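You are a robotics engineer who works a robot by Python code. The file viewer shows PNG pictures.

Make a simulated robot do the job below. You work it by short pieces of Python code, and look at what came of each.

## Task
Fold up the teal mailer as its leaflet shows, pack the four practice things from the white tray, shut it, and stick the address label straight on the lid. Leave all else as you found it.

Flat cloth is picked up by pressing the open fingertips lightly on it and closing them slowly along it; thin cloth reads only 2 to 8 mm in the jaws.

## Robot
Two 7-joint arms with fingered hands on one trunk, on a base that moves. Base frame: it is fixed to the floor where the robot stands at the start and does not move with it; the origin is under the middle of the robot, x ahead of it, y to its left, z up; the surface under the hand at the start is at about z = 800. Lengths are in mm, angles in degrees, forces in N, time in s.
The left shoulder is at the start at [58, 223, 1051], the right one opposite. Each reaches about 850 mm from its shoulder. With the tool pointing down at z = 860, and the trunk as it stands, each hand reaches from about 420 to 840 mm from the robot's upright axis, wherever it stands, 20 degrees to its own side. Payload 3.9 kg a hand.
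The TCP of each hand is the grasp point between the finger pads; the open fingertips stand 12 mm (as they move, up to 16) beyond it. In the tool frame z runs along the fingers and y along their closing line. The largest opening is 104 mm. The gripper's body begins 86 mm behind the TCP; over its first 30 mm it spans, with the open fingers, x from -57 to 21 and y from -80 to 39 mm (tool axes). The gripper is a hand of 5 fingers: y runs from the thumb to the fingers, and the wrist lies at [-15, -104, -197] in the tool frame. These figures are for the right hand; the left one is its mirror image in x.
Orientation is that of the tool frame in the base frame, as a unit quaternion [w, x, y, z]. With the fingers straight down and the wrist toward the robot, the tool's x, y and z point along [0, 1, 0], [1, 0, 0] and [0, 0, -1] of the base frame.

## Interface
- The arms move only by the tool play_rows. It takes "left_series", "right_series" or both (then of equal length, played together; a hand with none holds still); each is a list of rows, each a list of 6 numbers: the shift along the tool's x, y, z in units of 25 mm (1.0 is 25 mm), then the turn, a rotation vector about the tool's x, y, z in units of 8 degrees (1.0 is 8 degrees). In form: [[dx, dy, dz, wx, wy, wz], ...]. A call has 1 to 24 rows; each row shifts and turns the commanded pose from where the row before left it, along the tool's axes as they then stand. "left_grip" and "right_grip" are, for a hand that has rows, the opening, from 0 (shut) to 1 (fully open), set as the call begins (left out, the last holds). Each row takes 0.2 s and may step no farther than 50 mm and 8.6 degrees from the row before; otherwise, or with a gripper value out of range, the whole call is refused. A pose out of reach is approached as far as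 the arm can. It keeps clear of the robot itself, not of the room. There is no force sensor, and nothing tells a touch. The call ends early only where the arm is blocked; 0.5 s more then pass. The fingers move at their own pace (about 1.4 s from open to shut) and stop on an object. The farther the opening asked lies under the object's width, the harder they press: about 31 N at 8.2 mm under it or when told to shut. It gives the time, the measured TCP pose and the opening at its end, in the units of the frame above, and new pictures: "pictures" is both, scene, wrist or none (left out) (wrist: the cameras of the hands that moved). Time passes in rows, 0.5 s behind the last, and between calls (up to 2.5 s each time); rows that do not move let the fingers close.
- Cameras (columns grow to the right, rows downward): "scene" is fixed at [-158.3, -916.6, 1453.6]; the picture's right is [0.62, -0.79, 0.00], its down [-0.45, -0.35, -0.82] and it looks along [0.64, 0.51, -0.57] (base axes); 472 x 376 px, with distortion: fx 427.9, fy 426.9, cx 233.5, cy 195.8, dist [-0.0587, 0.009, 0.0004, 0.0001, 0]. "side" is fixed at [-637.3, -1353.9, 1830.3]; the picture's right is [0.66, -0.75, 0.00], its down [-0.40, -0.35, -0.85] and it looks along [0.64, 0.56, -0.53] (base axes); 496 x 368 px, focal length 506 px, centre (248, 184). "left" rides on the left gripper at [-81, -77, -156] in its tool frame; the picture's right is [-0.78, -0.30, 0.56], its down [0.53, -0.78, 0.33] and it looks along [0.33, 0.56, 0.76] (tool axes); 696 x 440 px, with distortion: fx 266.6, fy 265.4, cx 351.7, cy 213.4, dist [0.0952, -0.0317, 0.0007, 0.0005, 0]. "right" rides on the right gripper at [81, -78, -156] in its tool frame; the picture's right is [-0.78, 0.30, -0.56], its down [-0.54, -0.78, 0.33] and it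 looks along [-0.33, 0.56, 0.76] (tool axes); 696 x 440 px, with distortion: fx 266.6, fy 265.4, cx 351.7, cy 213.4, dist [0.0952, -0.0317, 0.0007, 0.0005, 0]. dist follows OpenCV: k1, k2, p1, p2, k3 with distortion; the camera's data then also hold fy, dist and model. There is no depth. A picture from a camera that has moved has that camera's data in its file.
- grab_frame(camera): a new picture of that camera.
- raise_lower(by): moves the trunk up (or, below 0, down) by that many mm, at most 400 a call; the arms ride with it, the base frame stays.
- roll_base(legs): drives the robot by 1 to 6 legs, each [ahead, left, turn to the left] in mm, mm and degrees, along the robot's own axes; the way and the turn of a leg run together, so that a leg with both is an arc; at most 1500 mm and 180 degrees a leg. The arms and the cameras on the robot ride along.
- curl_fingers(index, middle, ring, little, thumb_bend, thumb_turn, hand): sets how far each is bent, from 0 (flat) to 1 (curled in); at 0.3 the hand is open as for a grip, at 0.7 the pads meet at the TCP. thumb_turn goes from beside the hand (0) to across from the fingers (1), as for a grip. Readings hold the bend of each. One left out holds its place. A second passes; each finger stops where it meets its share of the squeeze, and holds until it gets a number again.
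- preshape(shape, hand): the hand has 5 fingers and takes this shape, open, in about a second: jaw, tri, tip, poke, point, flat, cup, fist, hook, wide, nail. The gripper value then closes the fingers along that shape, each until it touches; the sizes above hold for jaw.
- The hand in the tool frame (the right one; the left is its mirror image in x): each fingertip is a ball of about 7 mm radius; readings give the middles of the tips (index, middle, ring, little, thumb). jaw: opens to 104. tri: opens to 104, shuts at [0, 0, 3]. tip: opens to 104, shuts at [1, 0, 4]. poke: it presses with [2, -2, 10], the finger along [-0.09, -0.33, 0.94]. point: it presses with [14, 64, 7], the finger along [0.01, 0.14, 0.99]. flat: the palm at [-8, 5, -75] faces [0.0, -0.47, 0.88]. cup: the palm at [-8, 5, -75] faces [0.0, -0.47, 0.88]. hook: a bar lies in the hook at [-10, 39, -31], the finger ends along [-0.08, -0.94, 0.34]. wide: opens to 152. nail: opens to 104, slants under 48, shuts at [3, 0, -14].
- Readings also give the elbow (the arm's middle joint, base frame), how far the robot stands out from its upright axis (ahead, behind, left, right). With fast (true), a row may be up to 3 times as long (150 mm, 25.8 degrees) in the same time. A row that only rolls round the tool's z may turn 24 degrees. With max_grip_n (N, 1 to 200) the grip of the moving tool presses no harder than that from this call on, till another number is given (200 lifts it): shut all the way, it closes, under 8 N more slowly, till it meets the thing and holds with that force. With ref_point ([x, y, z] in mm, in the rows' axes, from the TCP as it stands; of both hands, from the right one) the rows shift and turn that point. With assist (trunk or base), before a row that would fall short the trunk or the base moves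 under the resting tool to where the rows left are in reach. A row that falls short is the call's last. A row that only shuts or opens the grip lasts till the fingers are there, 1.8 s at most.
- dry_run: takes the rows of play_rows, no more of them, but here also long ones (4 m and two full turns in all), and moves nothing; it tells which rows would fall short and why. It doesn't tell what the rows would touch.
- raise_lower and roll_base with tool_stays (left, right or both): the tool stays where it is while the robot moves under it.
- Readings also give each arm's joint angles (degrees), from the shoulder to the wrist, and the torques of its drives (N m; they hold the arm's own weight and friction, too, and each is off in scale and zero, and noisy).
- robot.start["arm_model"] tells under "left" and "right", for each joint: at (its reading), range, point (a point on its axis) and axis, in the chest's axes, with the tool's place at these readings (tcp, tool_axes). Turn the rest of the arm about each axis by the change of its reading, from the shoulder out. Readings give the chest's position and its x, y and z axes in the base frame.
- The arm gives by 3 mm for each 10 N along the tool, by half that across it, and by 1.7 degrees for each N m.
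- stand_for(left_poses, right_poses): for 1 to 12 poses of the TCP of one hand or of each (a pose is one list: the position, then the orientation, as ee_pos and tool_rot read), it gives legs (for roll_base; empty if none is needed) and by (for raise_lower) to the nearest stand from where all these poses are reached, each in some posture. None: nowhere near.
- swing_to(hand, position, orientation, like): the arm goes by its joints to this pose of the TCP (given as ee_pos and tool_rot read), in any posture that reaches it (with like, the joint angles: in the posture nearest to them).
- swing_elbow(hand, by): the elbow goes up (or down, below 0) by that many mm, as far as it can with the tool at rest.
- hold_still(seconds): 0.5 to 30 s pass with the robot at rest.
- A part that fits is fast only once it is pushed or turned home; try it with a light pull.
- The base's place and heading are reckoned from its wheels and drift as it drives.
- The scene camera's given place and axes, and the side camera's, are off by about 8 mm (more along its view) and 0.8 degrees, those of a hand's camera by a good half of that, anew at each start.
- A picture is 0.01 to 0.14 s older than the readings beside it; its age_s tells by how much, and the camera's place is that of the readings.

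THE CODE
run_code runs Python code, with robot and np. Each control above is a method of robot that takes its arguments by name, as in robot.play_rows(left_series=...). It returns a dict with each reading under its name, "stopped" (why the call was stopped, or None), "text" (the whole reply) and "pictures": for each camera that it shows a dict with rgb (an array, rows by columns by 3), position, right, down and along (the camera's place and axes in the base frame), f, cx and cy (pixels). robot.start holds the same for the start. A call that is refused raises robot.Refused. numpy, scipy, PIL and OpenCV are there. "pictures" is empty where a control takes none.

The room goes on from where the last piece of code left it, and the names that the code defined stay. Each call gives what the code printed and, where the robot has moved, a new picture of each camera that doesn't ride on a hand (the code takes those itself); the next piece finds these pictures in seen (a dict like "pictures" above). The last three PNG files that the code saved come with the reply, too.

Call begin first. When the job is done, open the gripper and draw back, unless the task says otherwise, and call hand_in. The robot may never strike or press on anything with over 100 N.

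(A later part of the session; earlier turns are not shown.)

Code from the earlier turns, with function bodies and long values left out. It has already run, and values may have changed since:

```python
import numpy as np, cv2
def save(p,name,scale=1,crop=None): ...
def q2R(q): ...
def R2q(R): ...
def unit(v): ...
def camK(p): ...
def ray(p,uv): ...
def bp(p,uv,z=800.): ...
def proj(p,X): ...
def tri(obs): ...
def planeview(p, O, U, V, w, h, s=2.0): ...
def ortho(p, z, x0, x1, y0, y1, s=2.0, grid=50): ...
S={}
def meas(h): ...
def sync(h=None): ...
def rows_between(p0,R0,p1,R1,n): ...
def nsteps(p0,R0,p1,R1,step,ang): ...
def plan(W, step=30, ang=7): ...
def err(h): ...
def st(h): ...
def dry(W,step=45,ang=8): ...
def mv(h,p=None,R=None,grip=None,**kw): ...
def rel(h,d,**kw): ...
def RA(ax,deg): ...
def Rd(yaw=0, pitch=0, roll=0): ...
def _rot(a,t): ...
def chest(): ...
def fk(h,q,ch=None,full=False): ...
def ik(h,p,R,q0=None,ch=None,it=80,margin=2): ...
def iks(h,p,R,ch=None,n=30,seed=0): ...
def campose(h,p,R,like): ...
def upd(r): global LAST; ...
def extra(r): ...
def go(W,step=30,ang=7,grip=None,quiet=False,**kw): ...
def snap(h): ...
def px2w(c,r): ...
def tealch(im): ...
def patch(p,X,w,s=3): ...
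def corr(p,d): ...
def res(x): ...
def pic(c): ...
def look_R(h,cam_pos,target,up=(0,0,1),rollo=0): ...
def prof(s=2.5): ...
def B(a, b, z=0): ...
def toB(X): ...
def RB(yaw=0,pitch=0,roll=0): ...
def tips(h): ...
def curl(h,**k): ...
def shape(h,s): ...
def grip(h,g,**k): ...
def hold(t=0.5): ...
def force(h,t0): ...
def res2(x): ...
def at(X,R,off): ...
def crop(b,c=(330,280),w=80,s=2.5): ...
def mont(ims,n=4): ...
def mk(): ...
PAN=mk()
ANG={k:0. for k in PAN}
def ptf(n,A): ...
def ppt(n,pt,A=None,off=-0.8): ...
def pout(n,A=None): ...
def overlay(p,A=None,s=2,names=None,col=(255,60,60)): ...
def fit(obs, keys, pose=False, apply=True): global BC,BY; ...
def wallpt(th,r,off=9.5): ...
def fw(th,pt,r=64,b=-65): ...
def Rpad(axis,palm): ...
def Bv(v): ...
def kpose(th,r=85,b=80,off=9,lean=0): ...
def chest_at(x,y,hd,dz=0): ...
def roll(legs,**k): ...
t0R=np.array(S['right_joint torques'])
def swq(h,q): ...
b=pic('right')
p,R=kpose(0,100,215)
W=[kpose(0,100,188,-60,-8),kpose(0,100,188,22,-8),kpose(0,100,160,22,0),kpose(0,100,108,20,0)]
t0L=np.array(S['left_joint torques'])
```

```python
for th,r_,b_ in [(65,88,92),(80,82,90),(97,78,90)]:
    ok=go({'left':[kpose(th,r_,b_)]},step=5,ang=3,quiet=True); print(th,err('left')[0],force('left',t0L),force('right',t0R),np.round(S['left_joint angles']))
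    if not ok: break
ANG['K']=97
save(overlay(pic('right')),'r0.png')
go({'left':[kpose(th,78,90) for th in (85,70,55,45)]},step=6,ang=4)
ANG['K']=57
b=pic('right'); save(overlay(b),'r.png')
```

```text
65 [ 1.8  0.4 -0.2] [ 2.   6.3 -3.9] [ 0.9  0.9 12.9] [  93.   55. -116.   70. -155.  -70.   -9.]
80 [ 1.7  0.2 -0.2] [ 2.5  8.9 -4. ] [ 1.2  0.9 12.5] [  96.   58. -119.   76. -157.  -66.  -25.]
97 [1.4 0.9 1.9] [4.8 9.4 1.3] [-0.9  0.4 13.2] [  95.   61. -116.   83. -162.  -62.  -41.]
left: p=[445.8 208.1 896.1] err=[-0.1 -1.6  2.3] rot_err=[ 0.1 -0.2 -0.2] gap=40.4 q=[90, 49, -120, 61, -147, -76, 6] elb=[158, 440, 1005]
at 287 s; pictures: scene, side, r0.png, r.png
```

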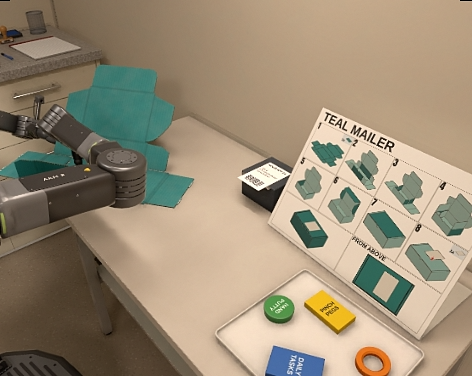

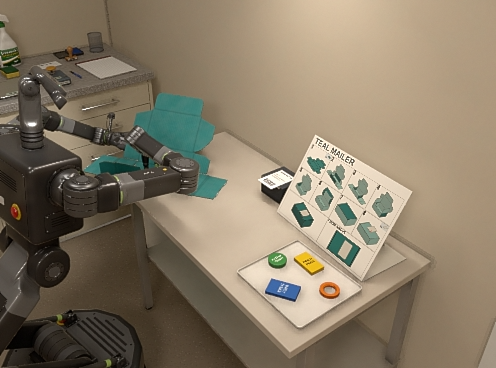

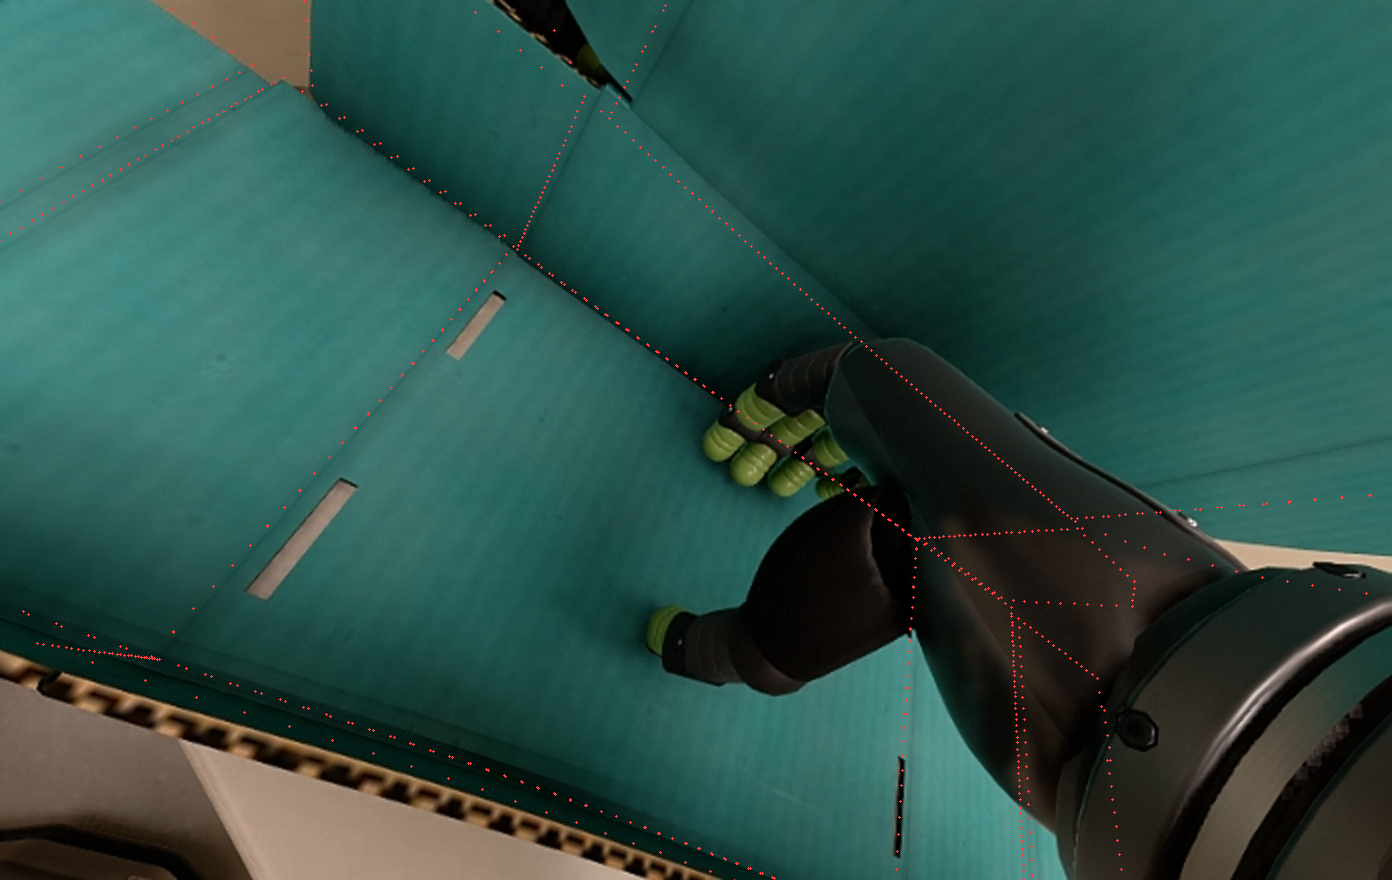

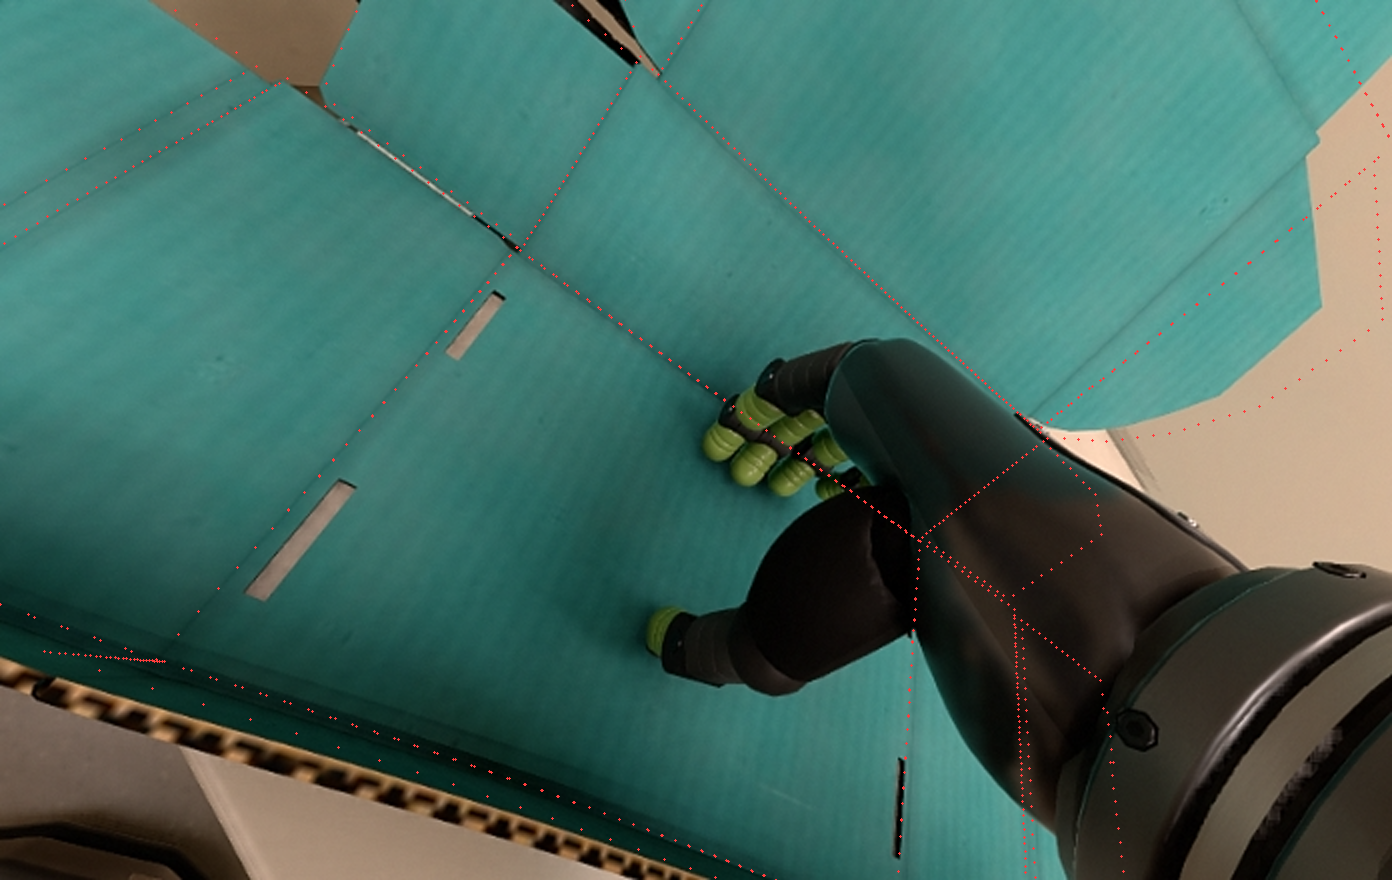

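```python
rel('right',(0,0,125),step=12)
mv('right',B(-90,0,170),RB(15,10))
shape('right','point'); hold(0.5); PT=np.array(S['right_fingertips'][0]); print(PT)
R=RB(25,15)
W=[at(B(-120,75,130),R,PT),at(B(-110,85,14),R,PT)]
print(dry({'right':W},step=30))
go({'right':W},step=20)
b=pic('right'); save(overlay(b),'r.png')
```

```text
right: p=[399.2  46.9 933.6] err=[ 0.8 -1.1  1.1] rot_err=[ 0.1  0.2 -0. ] gap=62.3 q=[101, 13, -77, 98, 60, -86, 62] elb=[264, -296, 1064]
right: p=[310.6   3.1 970.6] err=[ 0.5 -1.2 -0.9] rot_err=[ 0.  -0.3  0.1] gap=62.3 q=[101, 28, -71, 126, 60, -82, 61] elb=[237, -382, 1064]
[13.8 63.4 -0.1]
every row is in reach
right fingertips at the last pose, as now bent (base frame): [[262.0, 76.0, 815.0], [222.0, 0.0, 852.0], [229.0, -13.0, 856.0], [238.0, -22.0, 861.0], [233.0, 52.0, 833.0]]
right: p=[228.7  21.6 797.2] err=[ 0.2 -1.9 -1.8] rot_err=[ 0.2 -0.  -0.1] gap=0.1 q=[77, 30, -92, 139, 20, -73, 68] elb=[209, -390, 936]
at 296 s; pictures: scene, side, r.png
```

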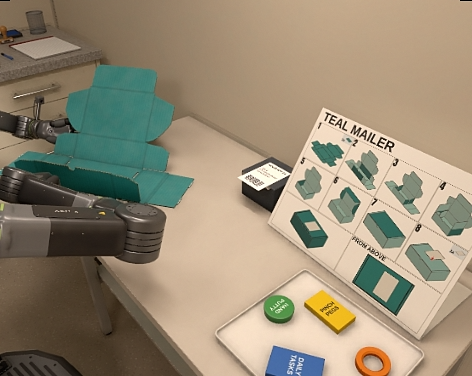

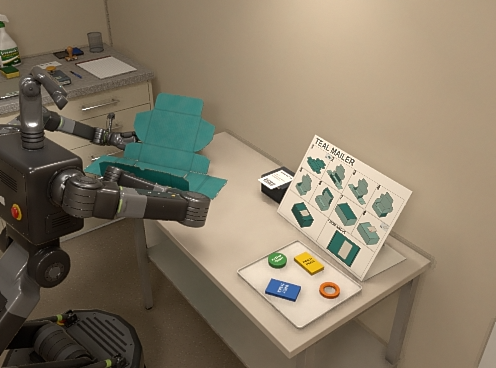

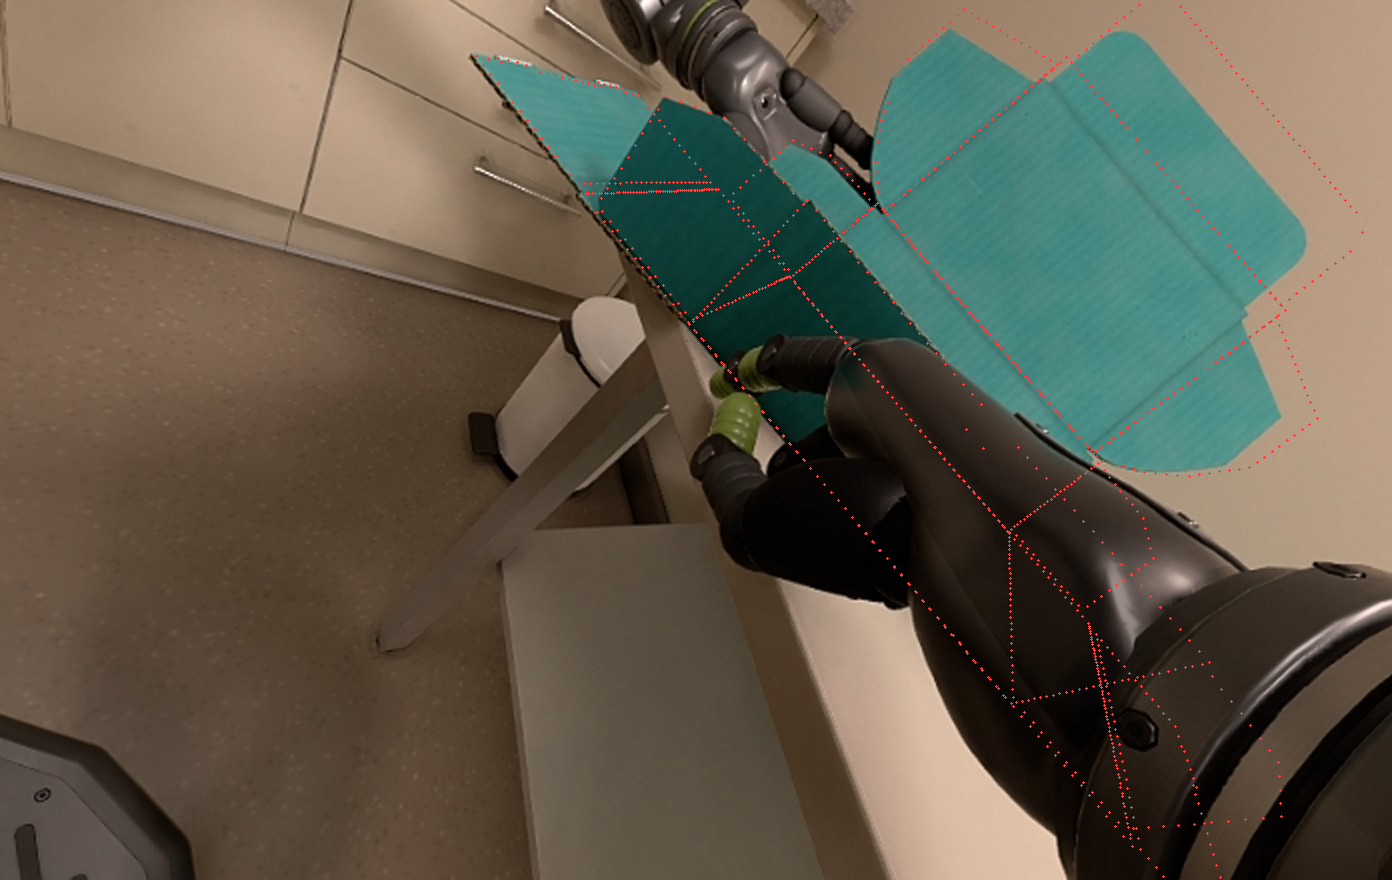

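```python
fit([(b,'IL',(-70.6,282),(471,55)),(b,'eFL',(-137,190),(663,99)),(b,'F',(-154.2,118),(806,201)),(b,'lid',(154,110.5),(882,212)),(b,'lid',(154,-110.5),(1097,460)),(b,'DL',(273.6,179),(949,29)),(b,'DR',(273.6,-179),(1281,417)),(b,'lid',(303,-110.5),(1246,316))],['K','lid','F'],pose=True,apply=False)
mv('right',*at(B(-86,85,13),R,PT),step=5)
t0R=np.array(S['right_joint torques'])
ims=[]
for th,r_,b_ in [(55,72,88),(70,70,88),(85,68,88),(95,68,88),(105,68,88)]:
    ok=go({'left':[kpose(th,r_,b_)]},step=5,ang=3,quiet=True); print(th,err('left')[0],force('right',t0R),np.round(S['left_joint angles']))
    ANG['K']=th; b=pic('right'); ims.append(overlay(b,s=1))
    if not ok: break
save(mont(ims[1:],2),'a.png'); save(overlay(b),'r.png')
```

```text
{'K': np.float64(58.2), 'lid': np.float64(-11.5), 'F': np.float64(89.9)} [392.3  34.2] 20.99 res [-0.7  0.7  0.1 -0.9  0.3  0.8  0.9 -0.8 -0.9 -3.  -0.4  0.6  1.2  1.1 -0.2  1.1]
right: p=[252.4  31.2 798.4] err=[ 1.4 -0.7  0.4] rot_err=[ 0.  -0.1 -0.1] gap=0.1 q=[78, 29, -90, 134, 22, -70, 66] elb=[213, -387, 939]
55 [ 0.5 -0.5  1. ] [ 0.   0.6 -0. ] [  94.   52. -122.   66. -148.  -74.   -5.]
70 [ 1.1 -1.6  0.7] [-0.5 -0.   0.1] [  95.   55. -120.   73. -153.  -69.  -18.]
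85 [1.8 0.3 1.6] [-2.   0.3  0.5] [  95.   58. -118.   78. -158.  -65.  -32.]
95 [0.3 0.1 1.3] [-1.4 -0.1  0.7] [  95.   60. -117.   82. -160.  -62.  -40.]
105 [-0.4  0.3  1.1] [-1.3 -0.4  0. ] [  97.   62. -120.   85. -160.  -60.  -51.]
at 307 s; pictures: scene, side, a.png, r.png
```

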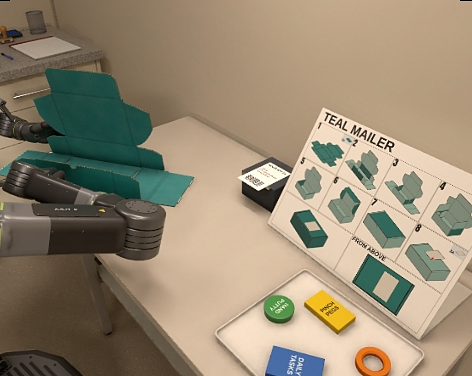

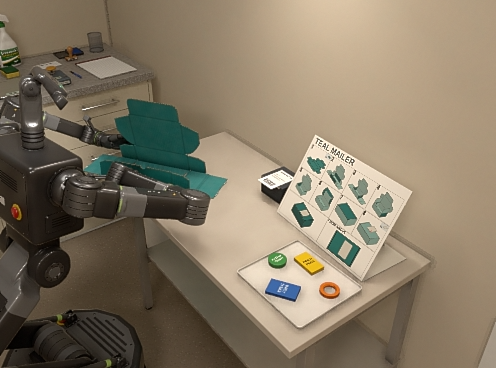

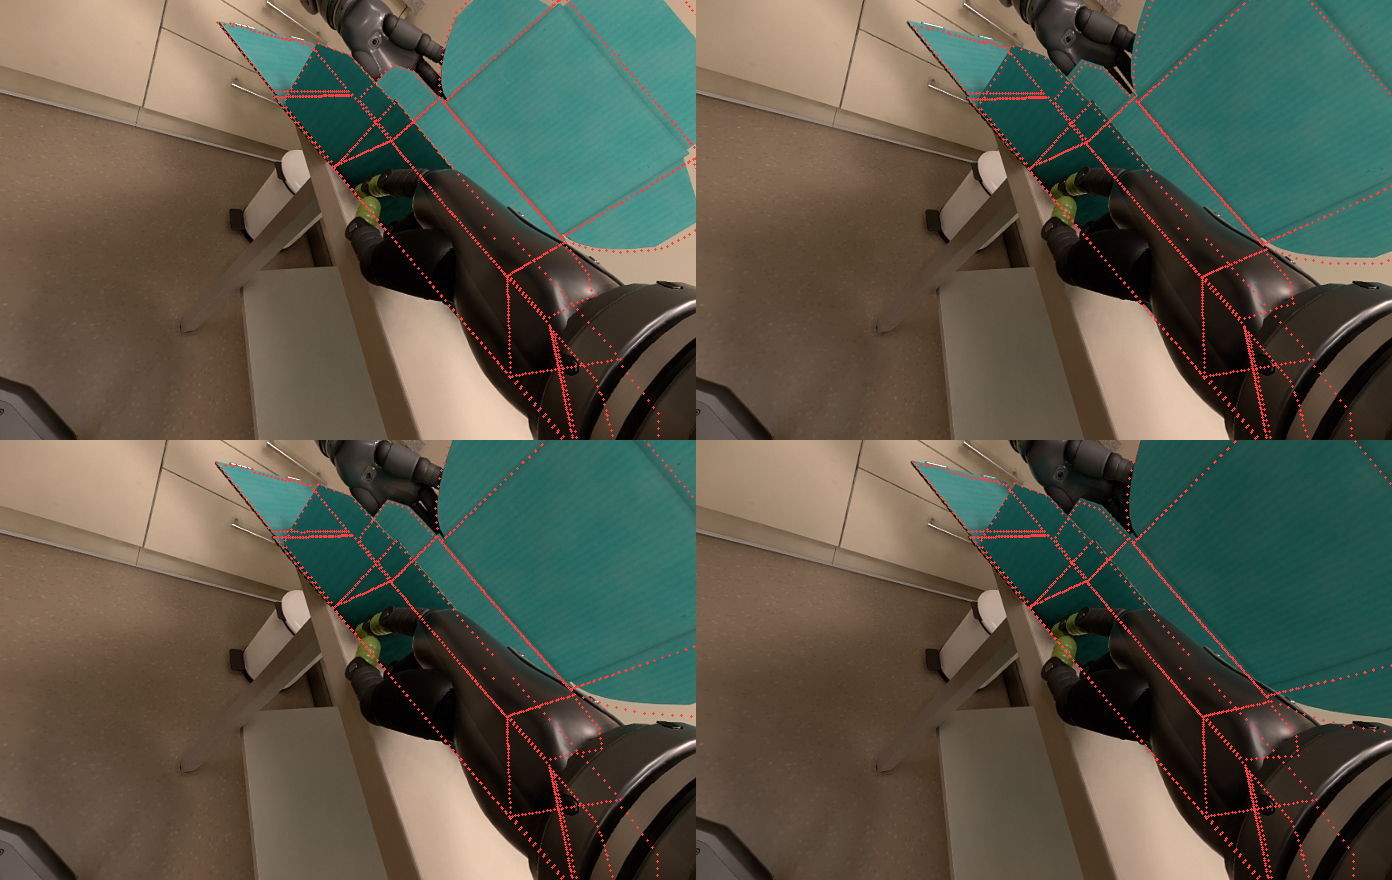

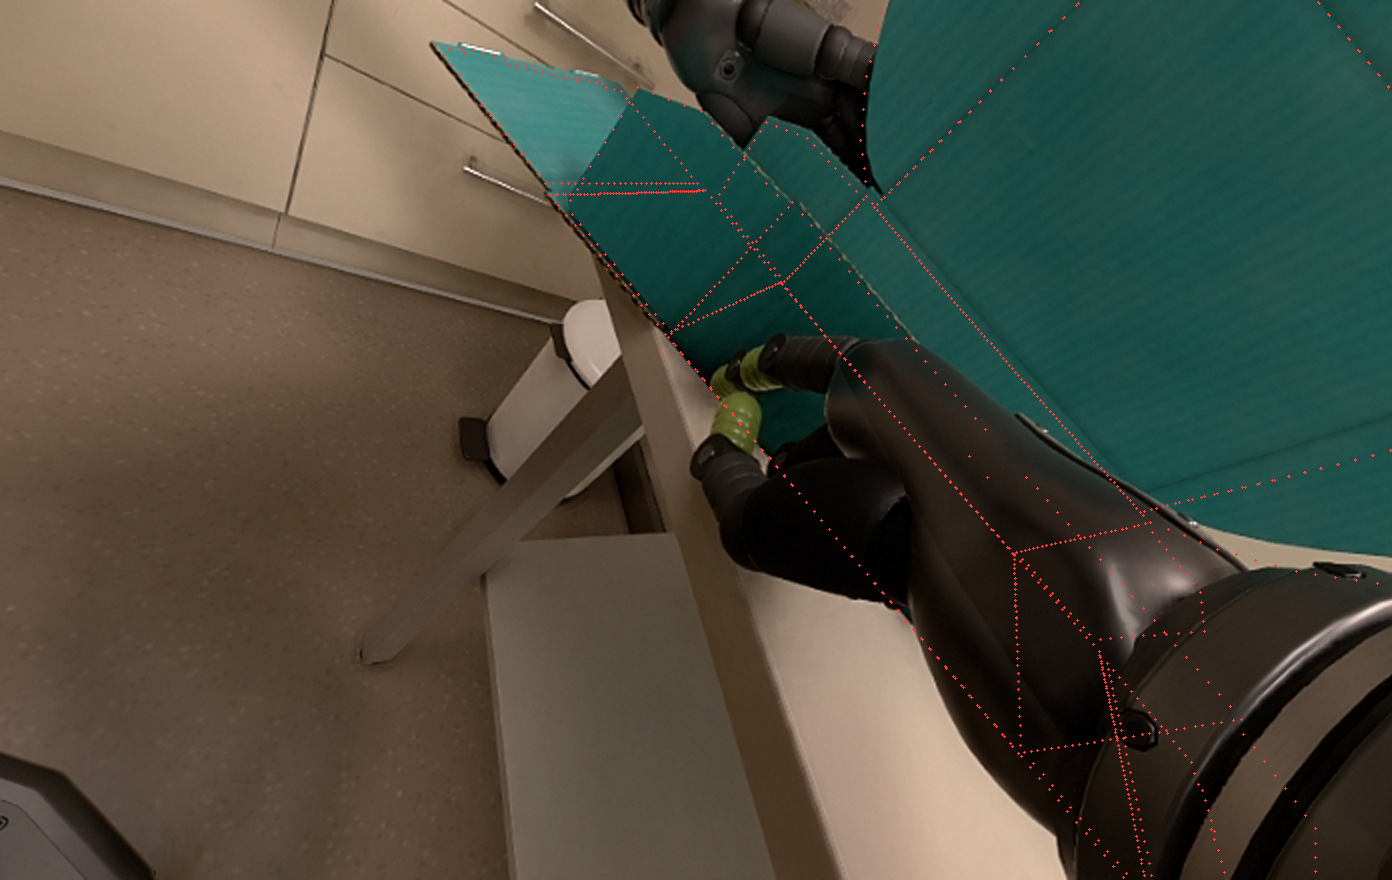

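```python
for th,r_,b_ in [(115,68,88),(125,68,88),(133,68,88)]:
    ok=go({'left':[kpose(th,r_,b_)]},step=5,ang=3,quiet=True); print(th,err('left')[0],force('right',t0R),np.round(S['left_joint angles']))
    if not ok: break
ANG['K']=133; ANG['lid']=8; b1=pic('right'); save(overlay(b1),'r0.png')
go({'left':[kpose(th,68,88) for th in (120,105,90,75)]},step=4,ang=3); hold(1)
ANG['K']=90; ANG['lid']=0; b=pic('right'); a=pic('left'); save(overlay(b),'r.png'); save(overlay(a),'l.png')
```

```text
115 [ 0.6 -1.2  2.8] [-1.2 -0.1  0.3] [  96.   64. -118.   89. -163.  -56.  -60.]
125 [ 0.2 -0.9  1.8] [-1.1 -0.   0.5] [  95.   65. -117.   92. -165.  -53.  -69.]
133 [-0.2 -0.6  2.1] [-1.2 -0.2  0.4] [  95.   66. -118.   93. -165.  -51.  -78.]
left: p=[397.8 189.2 889.5] err=[1.4 0.2 1.4] rot_err=[0.1 0.1 0. ] gap=40.4 q=[97, 54, -125, 73, -151, -70, -25] elb=[140, 455, 1032]
at 317 s; pictures: scene, side, r0.png, r.png, l.png
```

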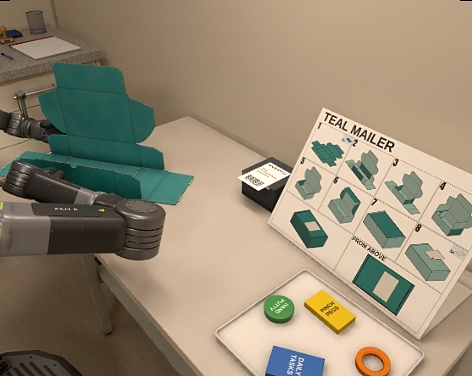

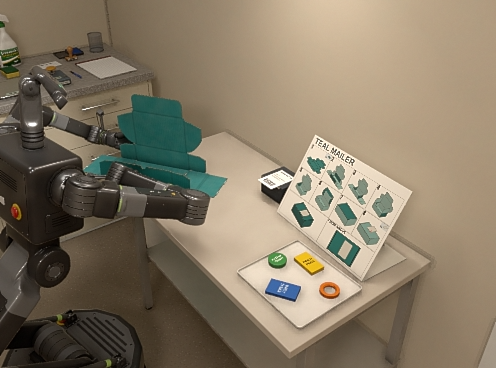

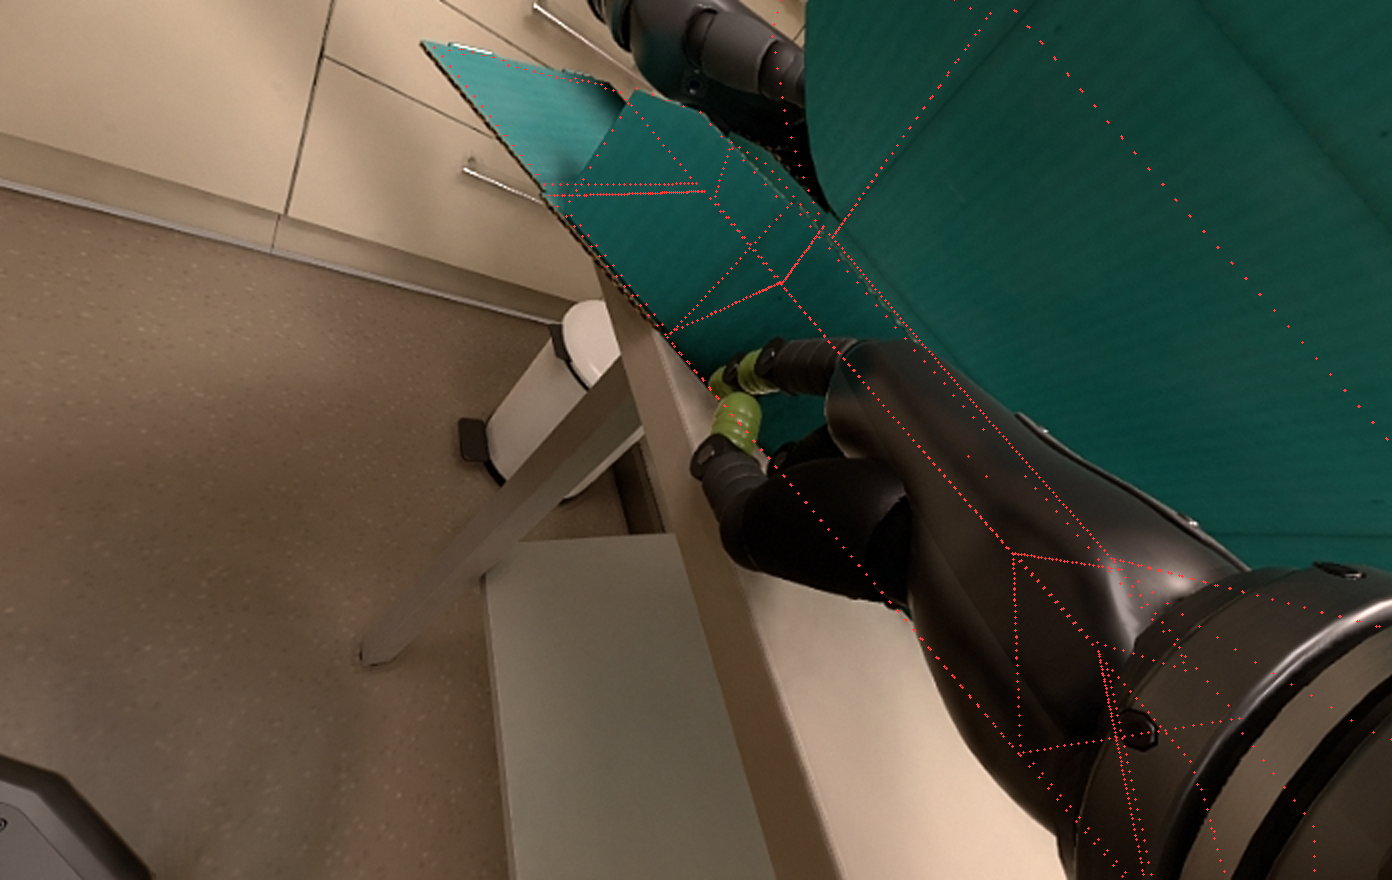

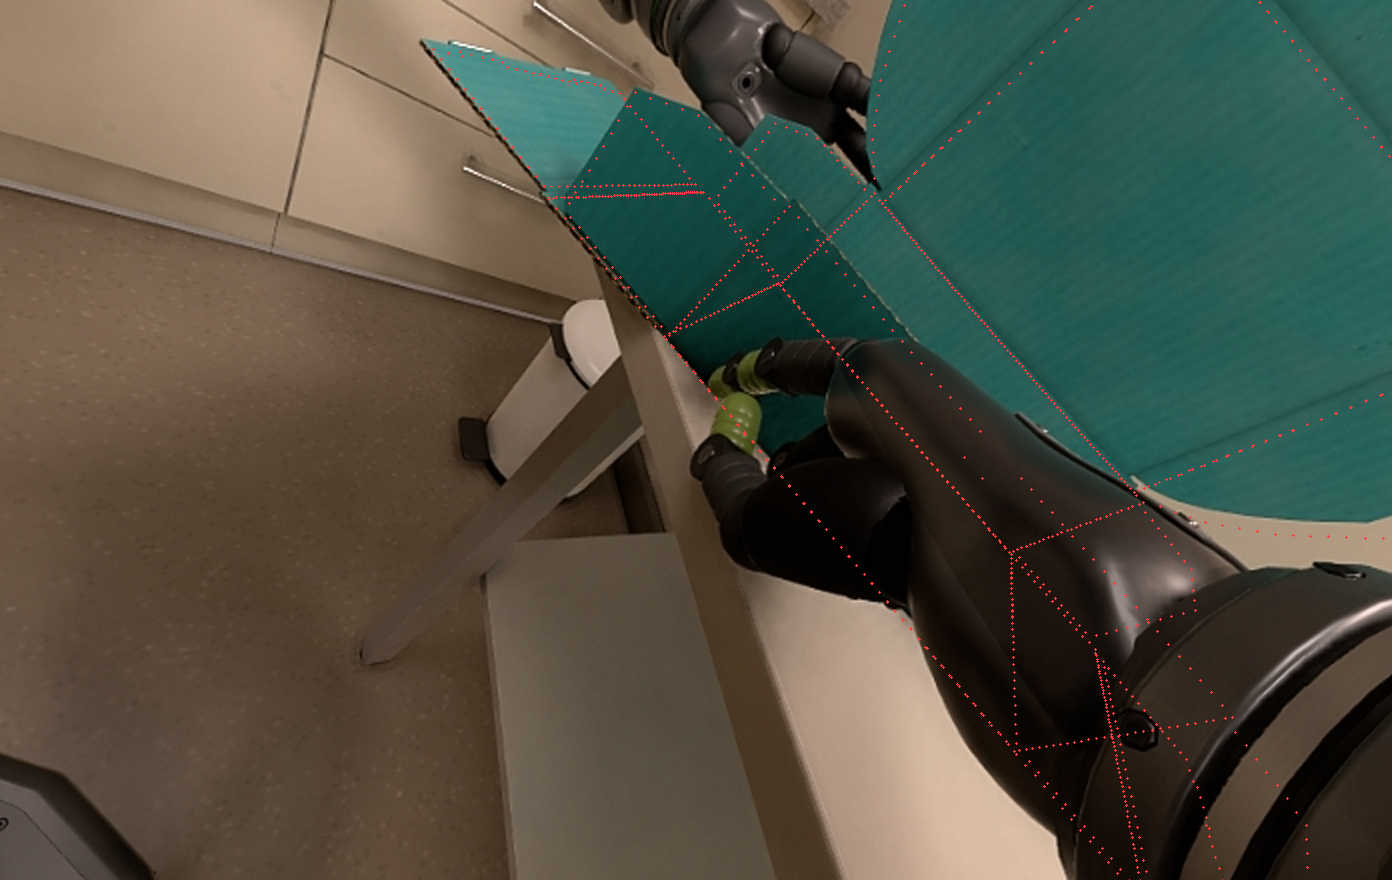

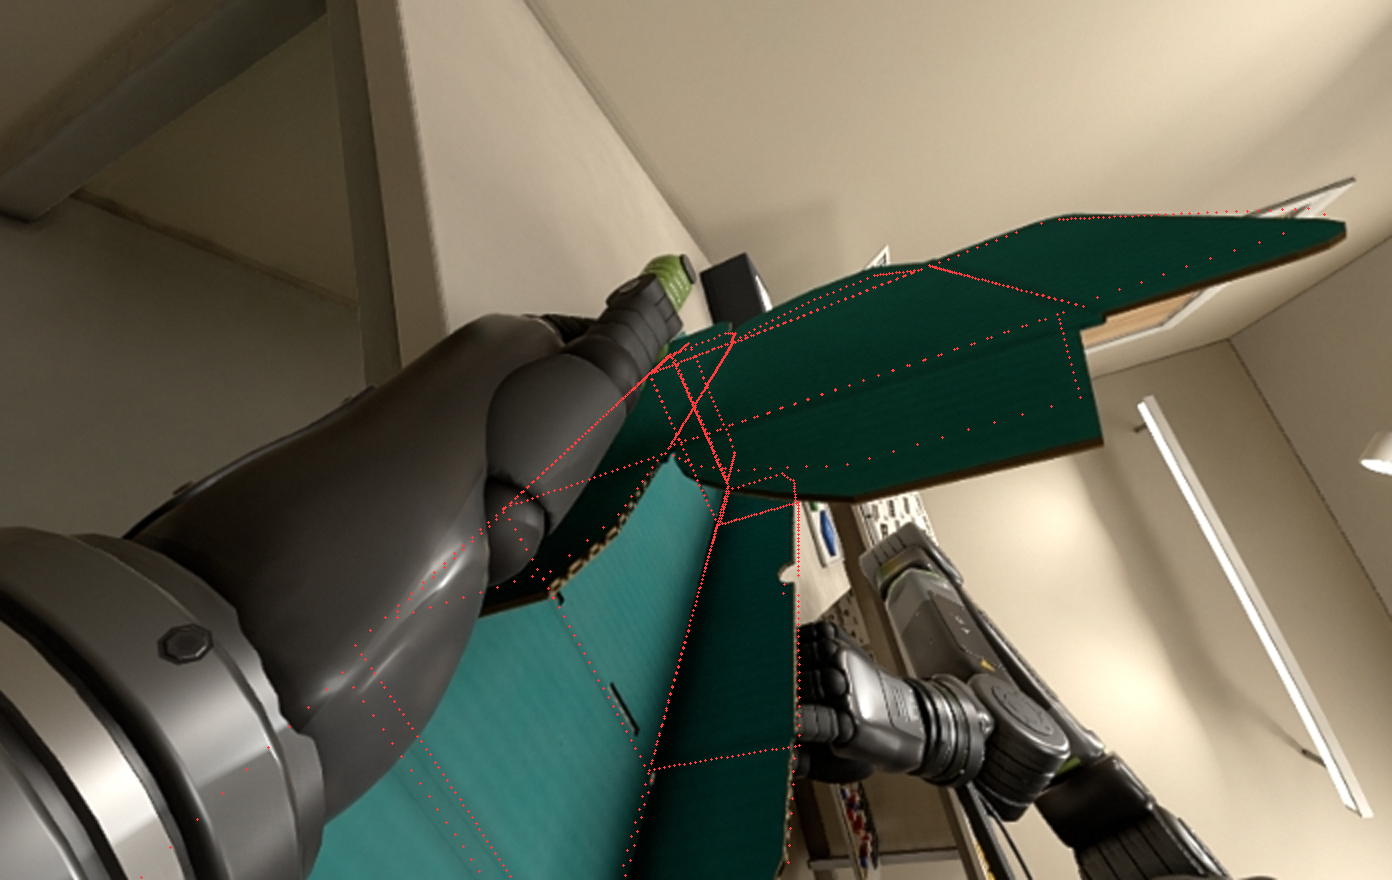

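```python
obs=[(b,'IL',(-70.6,282),(421,40)),(b,'eFL',(-137,190),(636,88)),(b,'eKL',(137,190),(765,115)),(b,'lid',(154,110.5),(880,191)),(b,'lid',(154,-110.5),(1132,479)),(b,'IL',(70.6,282),(612,82)),
(a,'eKL',(137,190),(552,597)),(a,'lid',(154,110.5),(673,456)),(a,'DL',(273.6,179),(1102,441)),(a,'lid',(303,110.5),(1105,316)),(a,'base',(-41,114.4),(624,708)),(a,'F',(-154.2,11),(795,584)),(a,'T',(374,-88),(1075,215))]
fit(obs,['K','lid','F','eKL','DL','T'],pose=True)
save(overlay(a),'l.png')
```

```text
{'K': np.float64(91.8), 'lid': np.float64(-1.4), 'F': np.float64(94.8), 'eKL': np.float64(0.9), 'DL': np.float64(3.1), 'T': np.float64(0.4)} [396.1  40.9] 22.1 res [ 0.2  1.5 -0.2  0.4  0.4 -0.1 -2.7  2.1 -3.6  0.8 -1.6  1.2 -1.8  1.1 -2.4  0.1  0.1 -0.  -5.4  1.1 -2.2  2.2 -1.2  0.7 -5.8  1. ]
at 317 s; pictures: l.png
```

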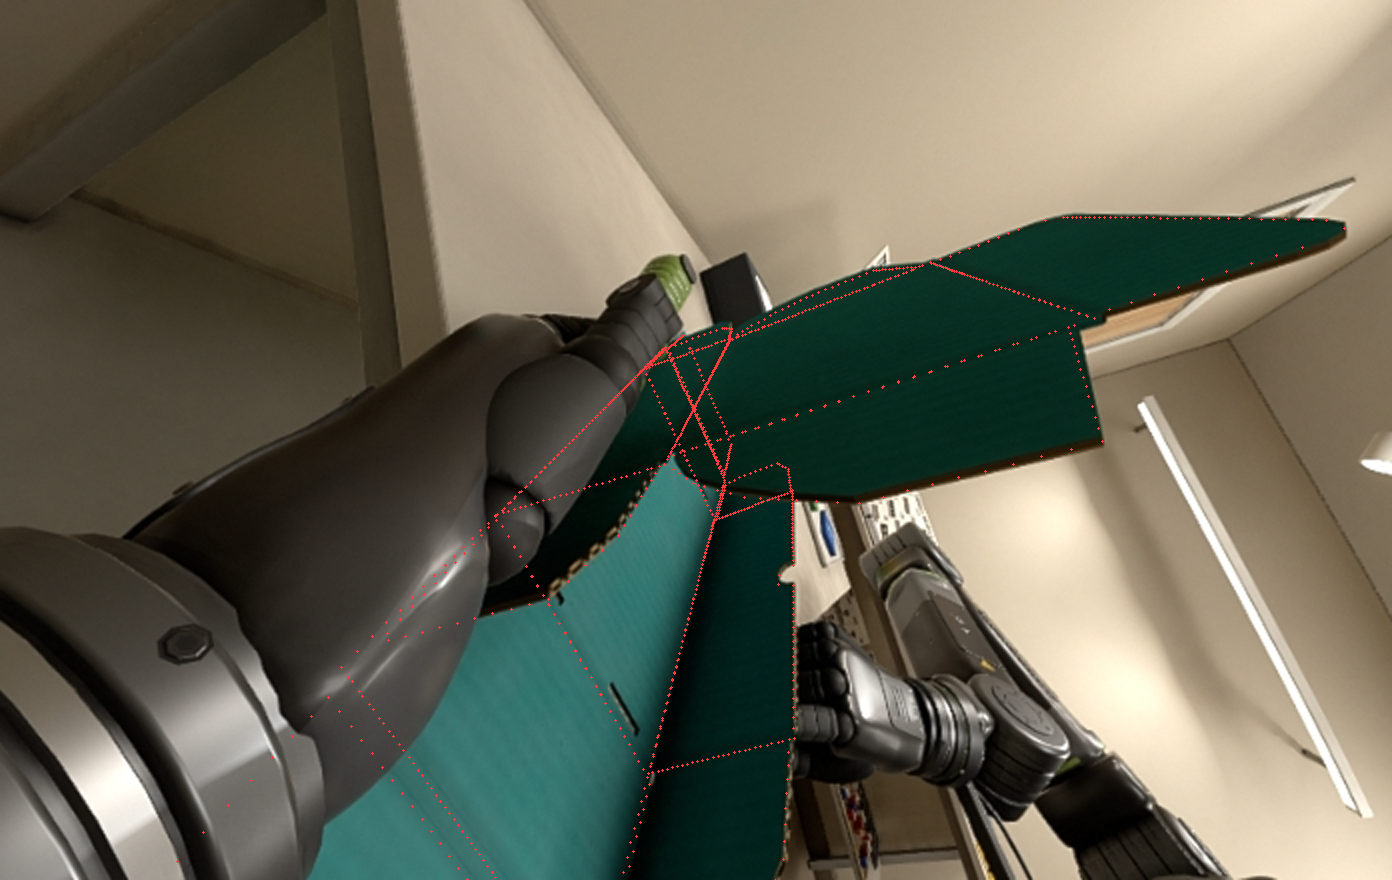

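```python
lib5=r'''
MCP=np.array([[11,33,-74],[-11,34,-73],[-30,29,-76],[-47,20,-83.]])
FL=np.array([[43,24,13.5],[47,27,15.5],[44,26,15.5],[35,21,14.]])
def _chain(root,tip,L,bulge,k=0.8):
    d=tip-root; D=np.linalg.norm(d); u=d/D; n=bulge-u*(u@bulge); n/=np.linalg.norm(n)
    def pts(t):
        an=np.cumsum([0,t,k*t]); P=np.vstack([[0,0],np.cumsum(np.c_[L*np.cos(an),-L*np.sin(an)],0)]); return P
    lo,hi=0,2.0
    for _ in range(18):
        m=(lo+hi)/2
        if np.linalg.norm(pts(m)[-1])>D: lo=m
        else: hi=m
    P=pts(lo); e=P[-1]; s=D/np.linalg.norm(e); a=-np.arctan2(e[1],e[0]); P=s*P@np.array([[np.cos(a),np.sin(a)],[-np.sin(a),np.cos(a)]])
    return root+P[:,:1]*u+P[:,1:]*n
def handsph(h,ft=None):
    ft=np.array(ft if ft is not None else S[h+'_fingertips'],float); m=np.array([-1,1,1.]) if h=='left' else np.ones(3); ft=ft*m
    out=[]; lab=[]
    def add(P,r0,r1,l,n):
        for t in np.linspace(0,1,n): out.append(np.r_[P[0]+(P[1]-P[0])*t,r0+(r1-r0)*t]); lab.append(l)
    for i,nm in enumerate(['index','middle','ring','little']):
        d=ft[i]-MCP[i]; C=_chain(MCP[i],ft[i],FL[i],np.array([0,d[2],-d[1]]))
        add(C[0:2],10,9,nm+'1',5); add(C[1:3],9,8,nm+'2',3); add(C[2:4],8,7.5,nm+'3',3)
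    root=np.array([6,-24,-92.]); d=ft[4]-root
    C=_chain(root,ft[4],np.array([50,36,21.]),np.array([0.8 if ft[4][0]>28 else 0,-d[2]/100,d[1]/100]),1.3)
    add(C[0:2],17,14,'thumb1',5); add(C[1:3],11,10,'thumb2',4); add(C[2:4],9,8.5,'thumb3',3)
    for x,dy in ((9,0),(-9,0),(-27,-3),(-44,-10)):
        add(np.array([[x,24+dy,-80+dy*0.6],[-15+(x+15)*0.55,-45,-130]]),14,20,'palm',6)
    W=np.array([-15,-104,-197.]); ax=np.array([0,0.727,0.687])
    for al in (72,55):
        for t in np.arange(8)*np.pi/4: out.append(np.r_[W+al*ax+29*(np.cos(t)*np.array([1,0,0])+np.sin(t)*np.array([0,0.687,-0.727])),13]); lab.append('flange')
    out.append(np.r_[W,55]); lab.append('wrist')
    c=np.array([86,-87,-168.]); out.append(np.r_[c,22]); lab.append('cam')
    add(np.array([c,W+50*ax+[35,0,0]]),9,9,'cam',4)
    o=np.array(out); o[:,:3]*=m; return o,lab
def wsph(h,pose=None,ft=None):
    o,lab=handsph(h,ft); p,R=pose if pose is not None else meas(h); return np.c_[p+o[:,:3]@R.T,o[:,3]],lab
def _pdist(X,n,A):
    R,t=ptf(n,A); Y=(X-t)@R; poly=np.array(PAN[n][3],float); P=Y[:,:2]
    a=poly; b=np.roll(poly,-1,0); d=b-a
    s=np.clip(((P[:,None]-a)*d).sum(2)/(d*d).sum(1),0,1); de=np.linalg.norm(P[:,None]-(a+s[...,None]*d),axis=2).min(1)
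    cr=((a[:,1]>P[:,1:])!=(b[:,1]>P[:,1:]))&(P[:,:1]<d[:,0]*(P[:,1:]-a[:,1])/np.where(d[:,1]==0,1e-9,d[:,1])+a[:,0])
    de[cr.sum(1)%2==1]=0
    return np.hypot(de,Y[:,2]+0.8)-0.8
def clear(h,pose=None,ft=None,A=None,lim=8,other=None):
    o,lab=wsph(h,pose,ft); X=toB(o[:,:3]); A={**ANG,**(A or {})}; res=[]
    for n in PAN:
        d=_pdist(X,n,A)-o[:,3]; best={}
        for i in np.where(d<lim)[0]: best[lab[i]]=min(best.get(lab[i],99),d[i])
        for l,v in sorted(best.items(),key=lambda a:a[1])[:3]: res.append(f'{n}:{l}:{v:.0f}')
    d=o[:,2]-o[:,3]-799.8; i=d.argmin()
    if d[i]<lim: res.append(f'table:{lab[i]}:{d[i]:.0f}')
    if other is not None:
        o2,l2=other; D=np.linalg.norm(o[:,None,:3]-o2[None,:,:3],axis=2)-o[:,3:]-o2[:,3]; i,j=np.unravel_index(D.argmin(),D.shape)
        if D[i,j]<30: res.append(f'hand:{lab[i]}-{l2[j]}:{D[i,j]:.0f}')
    return ' '.join(res)
def drawhand(im,p,h,s=2):
    o,_=wsph(h); K,d,R,c=camK(p)
    for x in o:
        u=proj(p,x[:3]); z=(x[:3]-c)@R[2]
        if u[0]>-100 and z>30: cv2.circle(im,(int(u[0]*s),int(u[1]*s)),int(x[3]*p['f']/z*s),(255,255,0),1)
    return im
'''
open('lib5.py','w').write(lib5); exec(lib5)
print(clear('left')); print(clear('right'))
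mv('right',*at(B(-125,75,30),R,PT),step=8)
go({'left':[kpose(75,68,88,20),kpose(80,68,215,25)]},step=10)
mv('right',B(-60,-40,190),RB(10,0))
a=pic('left'); b=pic('right')
save(drawhand(overlay(a),a,'right'),'l.png'); save(drawhand(overlay(b),b,'left'),'r.png')
```

```text
table:wrist:0
base:index3:8 F:index3:3 F:index2:8 table:index3:6
right: p=[220.4   8.3 815.6] err=[ 1.4 -1.7  0.6] rot_err=[ 0.3 -0.  -0.1] gap=0.1 q=[79, 32, -90, 143, 22, -75, 68] elb=[207, -402, 948]
left: p=[353.7 316.1 884.9] err=[-0.1  1.3  1.7] rot_err=[-0.3  0.2 -0. ] gap=40.4 q=[97, 64, -128, 64, -156, -86, -26] elb=[92, 489, 1031]
right: p=[356.2 -17.9 991.5] err=[0.7 0.9 0. ] rot_err=[0.2 0.1 0.3] gap=0.1 q=[105, 26, -70, 110, 74, -85, 50] elb=[236, -376, 1090]
at 324 s; pictures: scene, side, l.png, r.png
```

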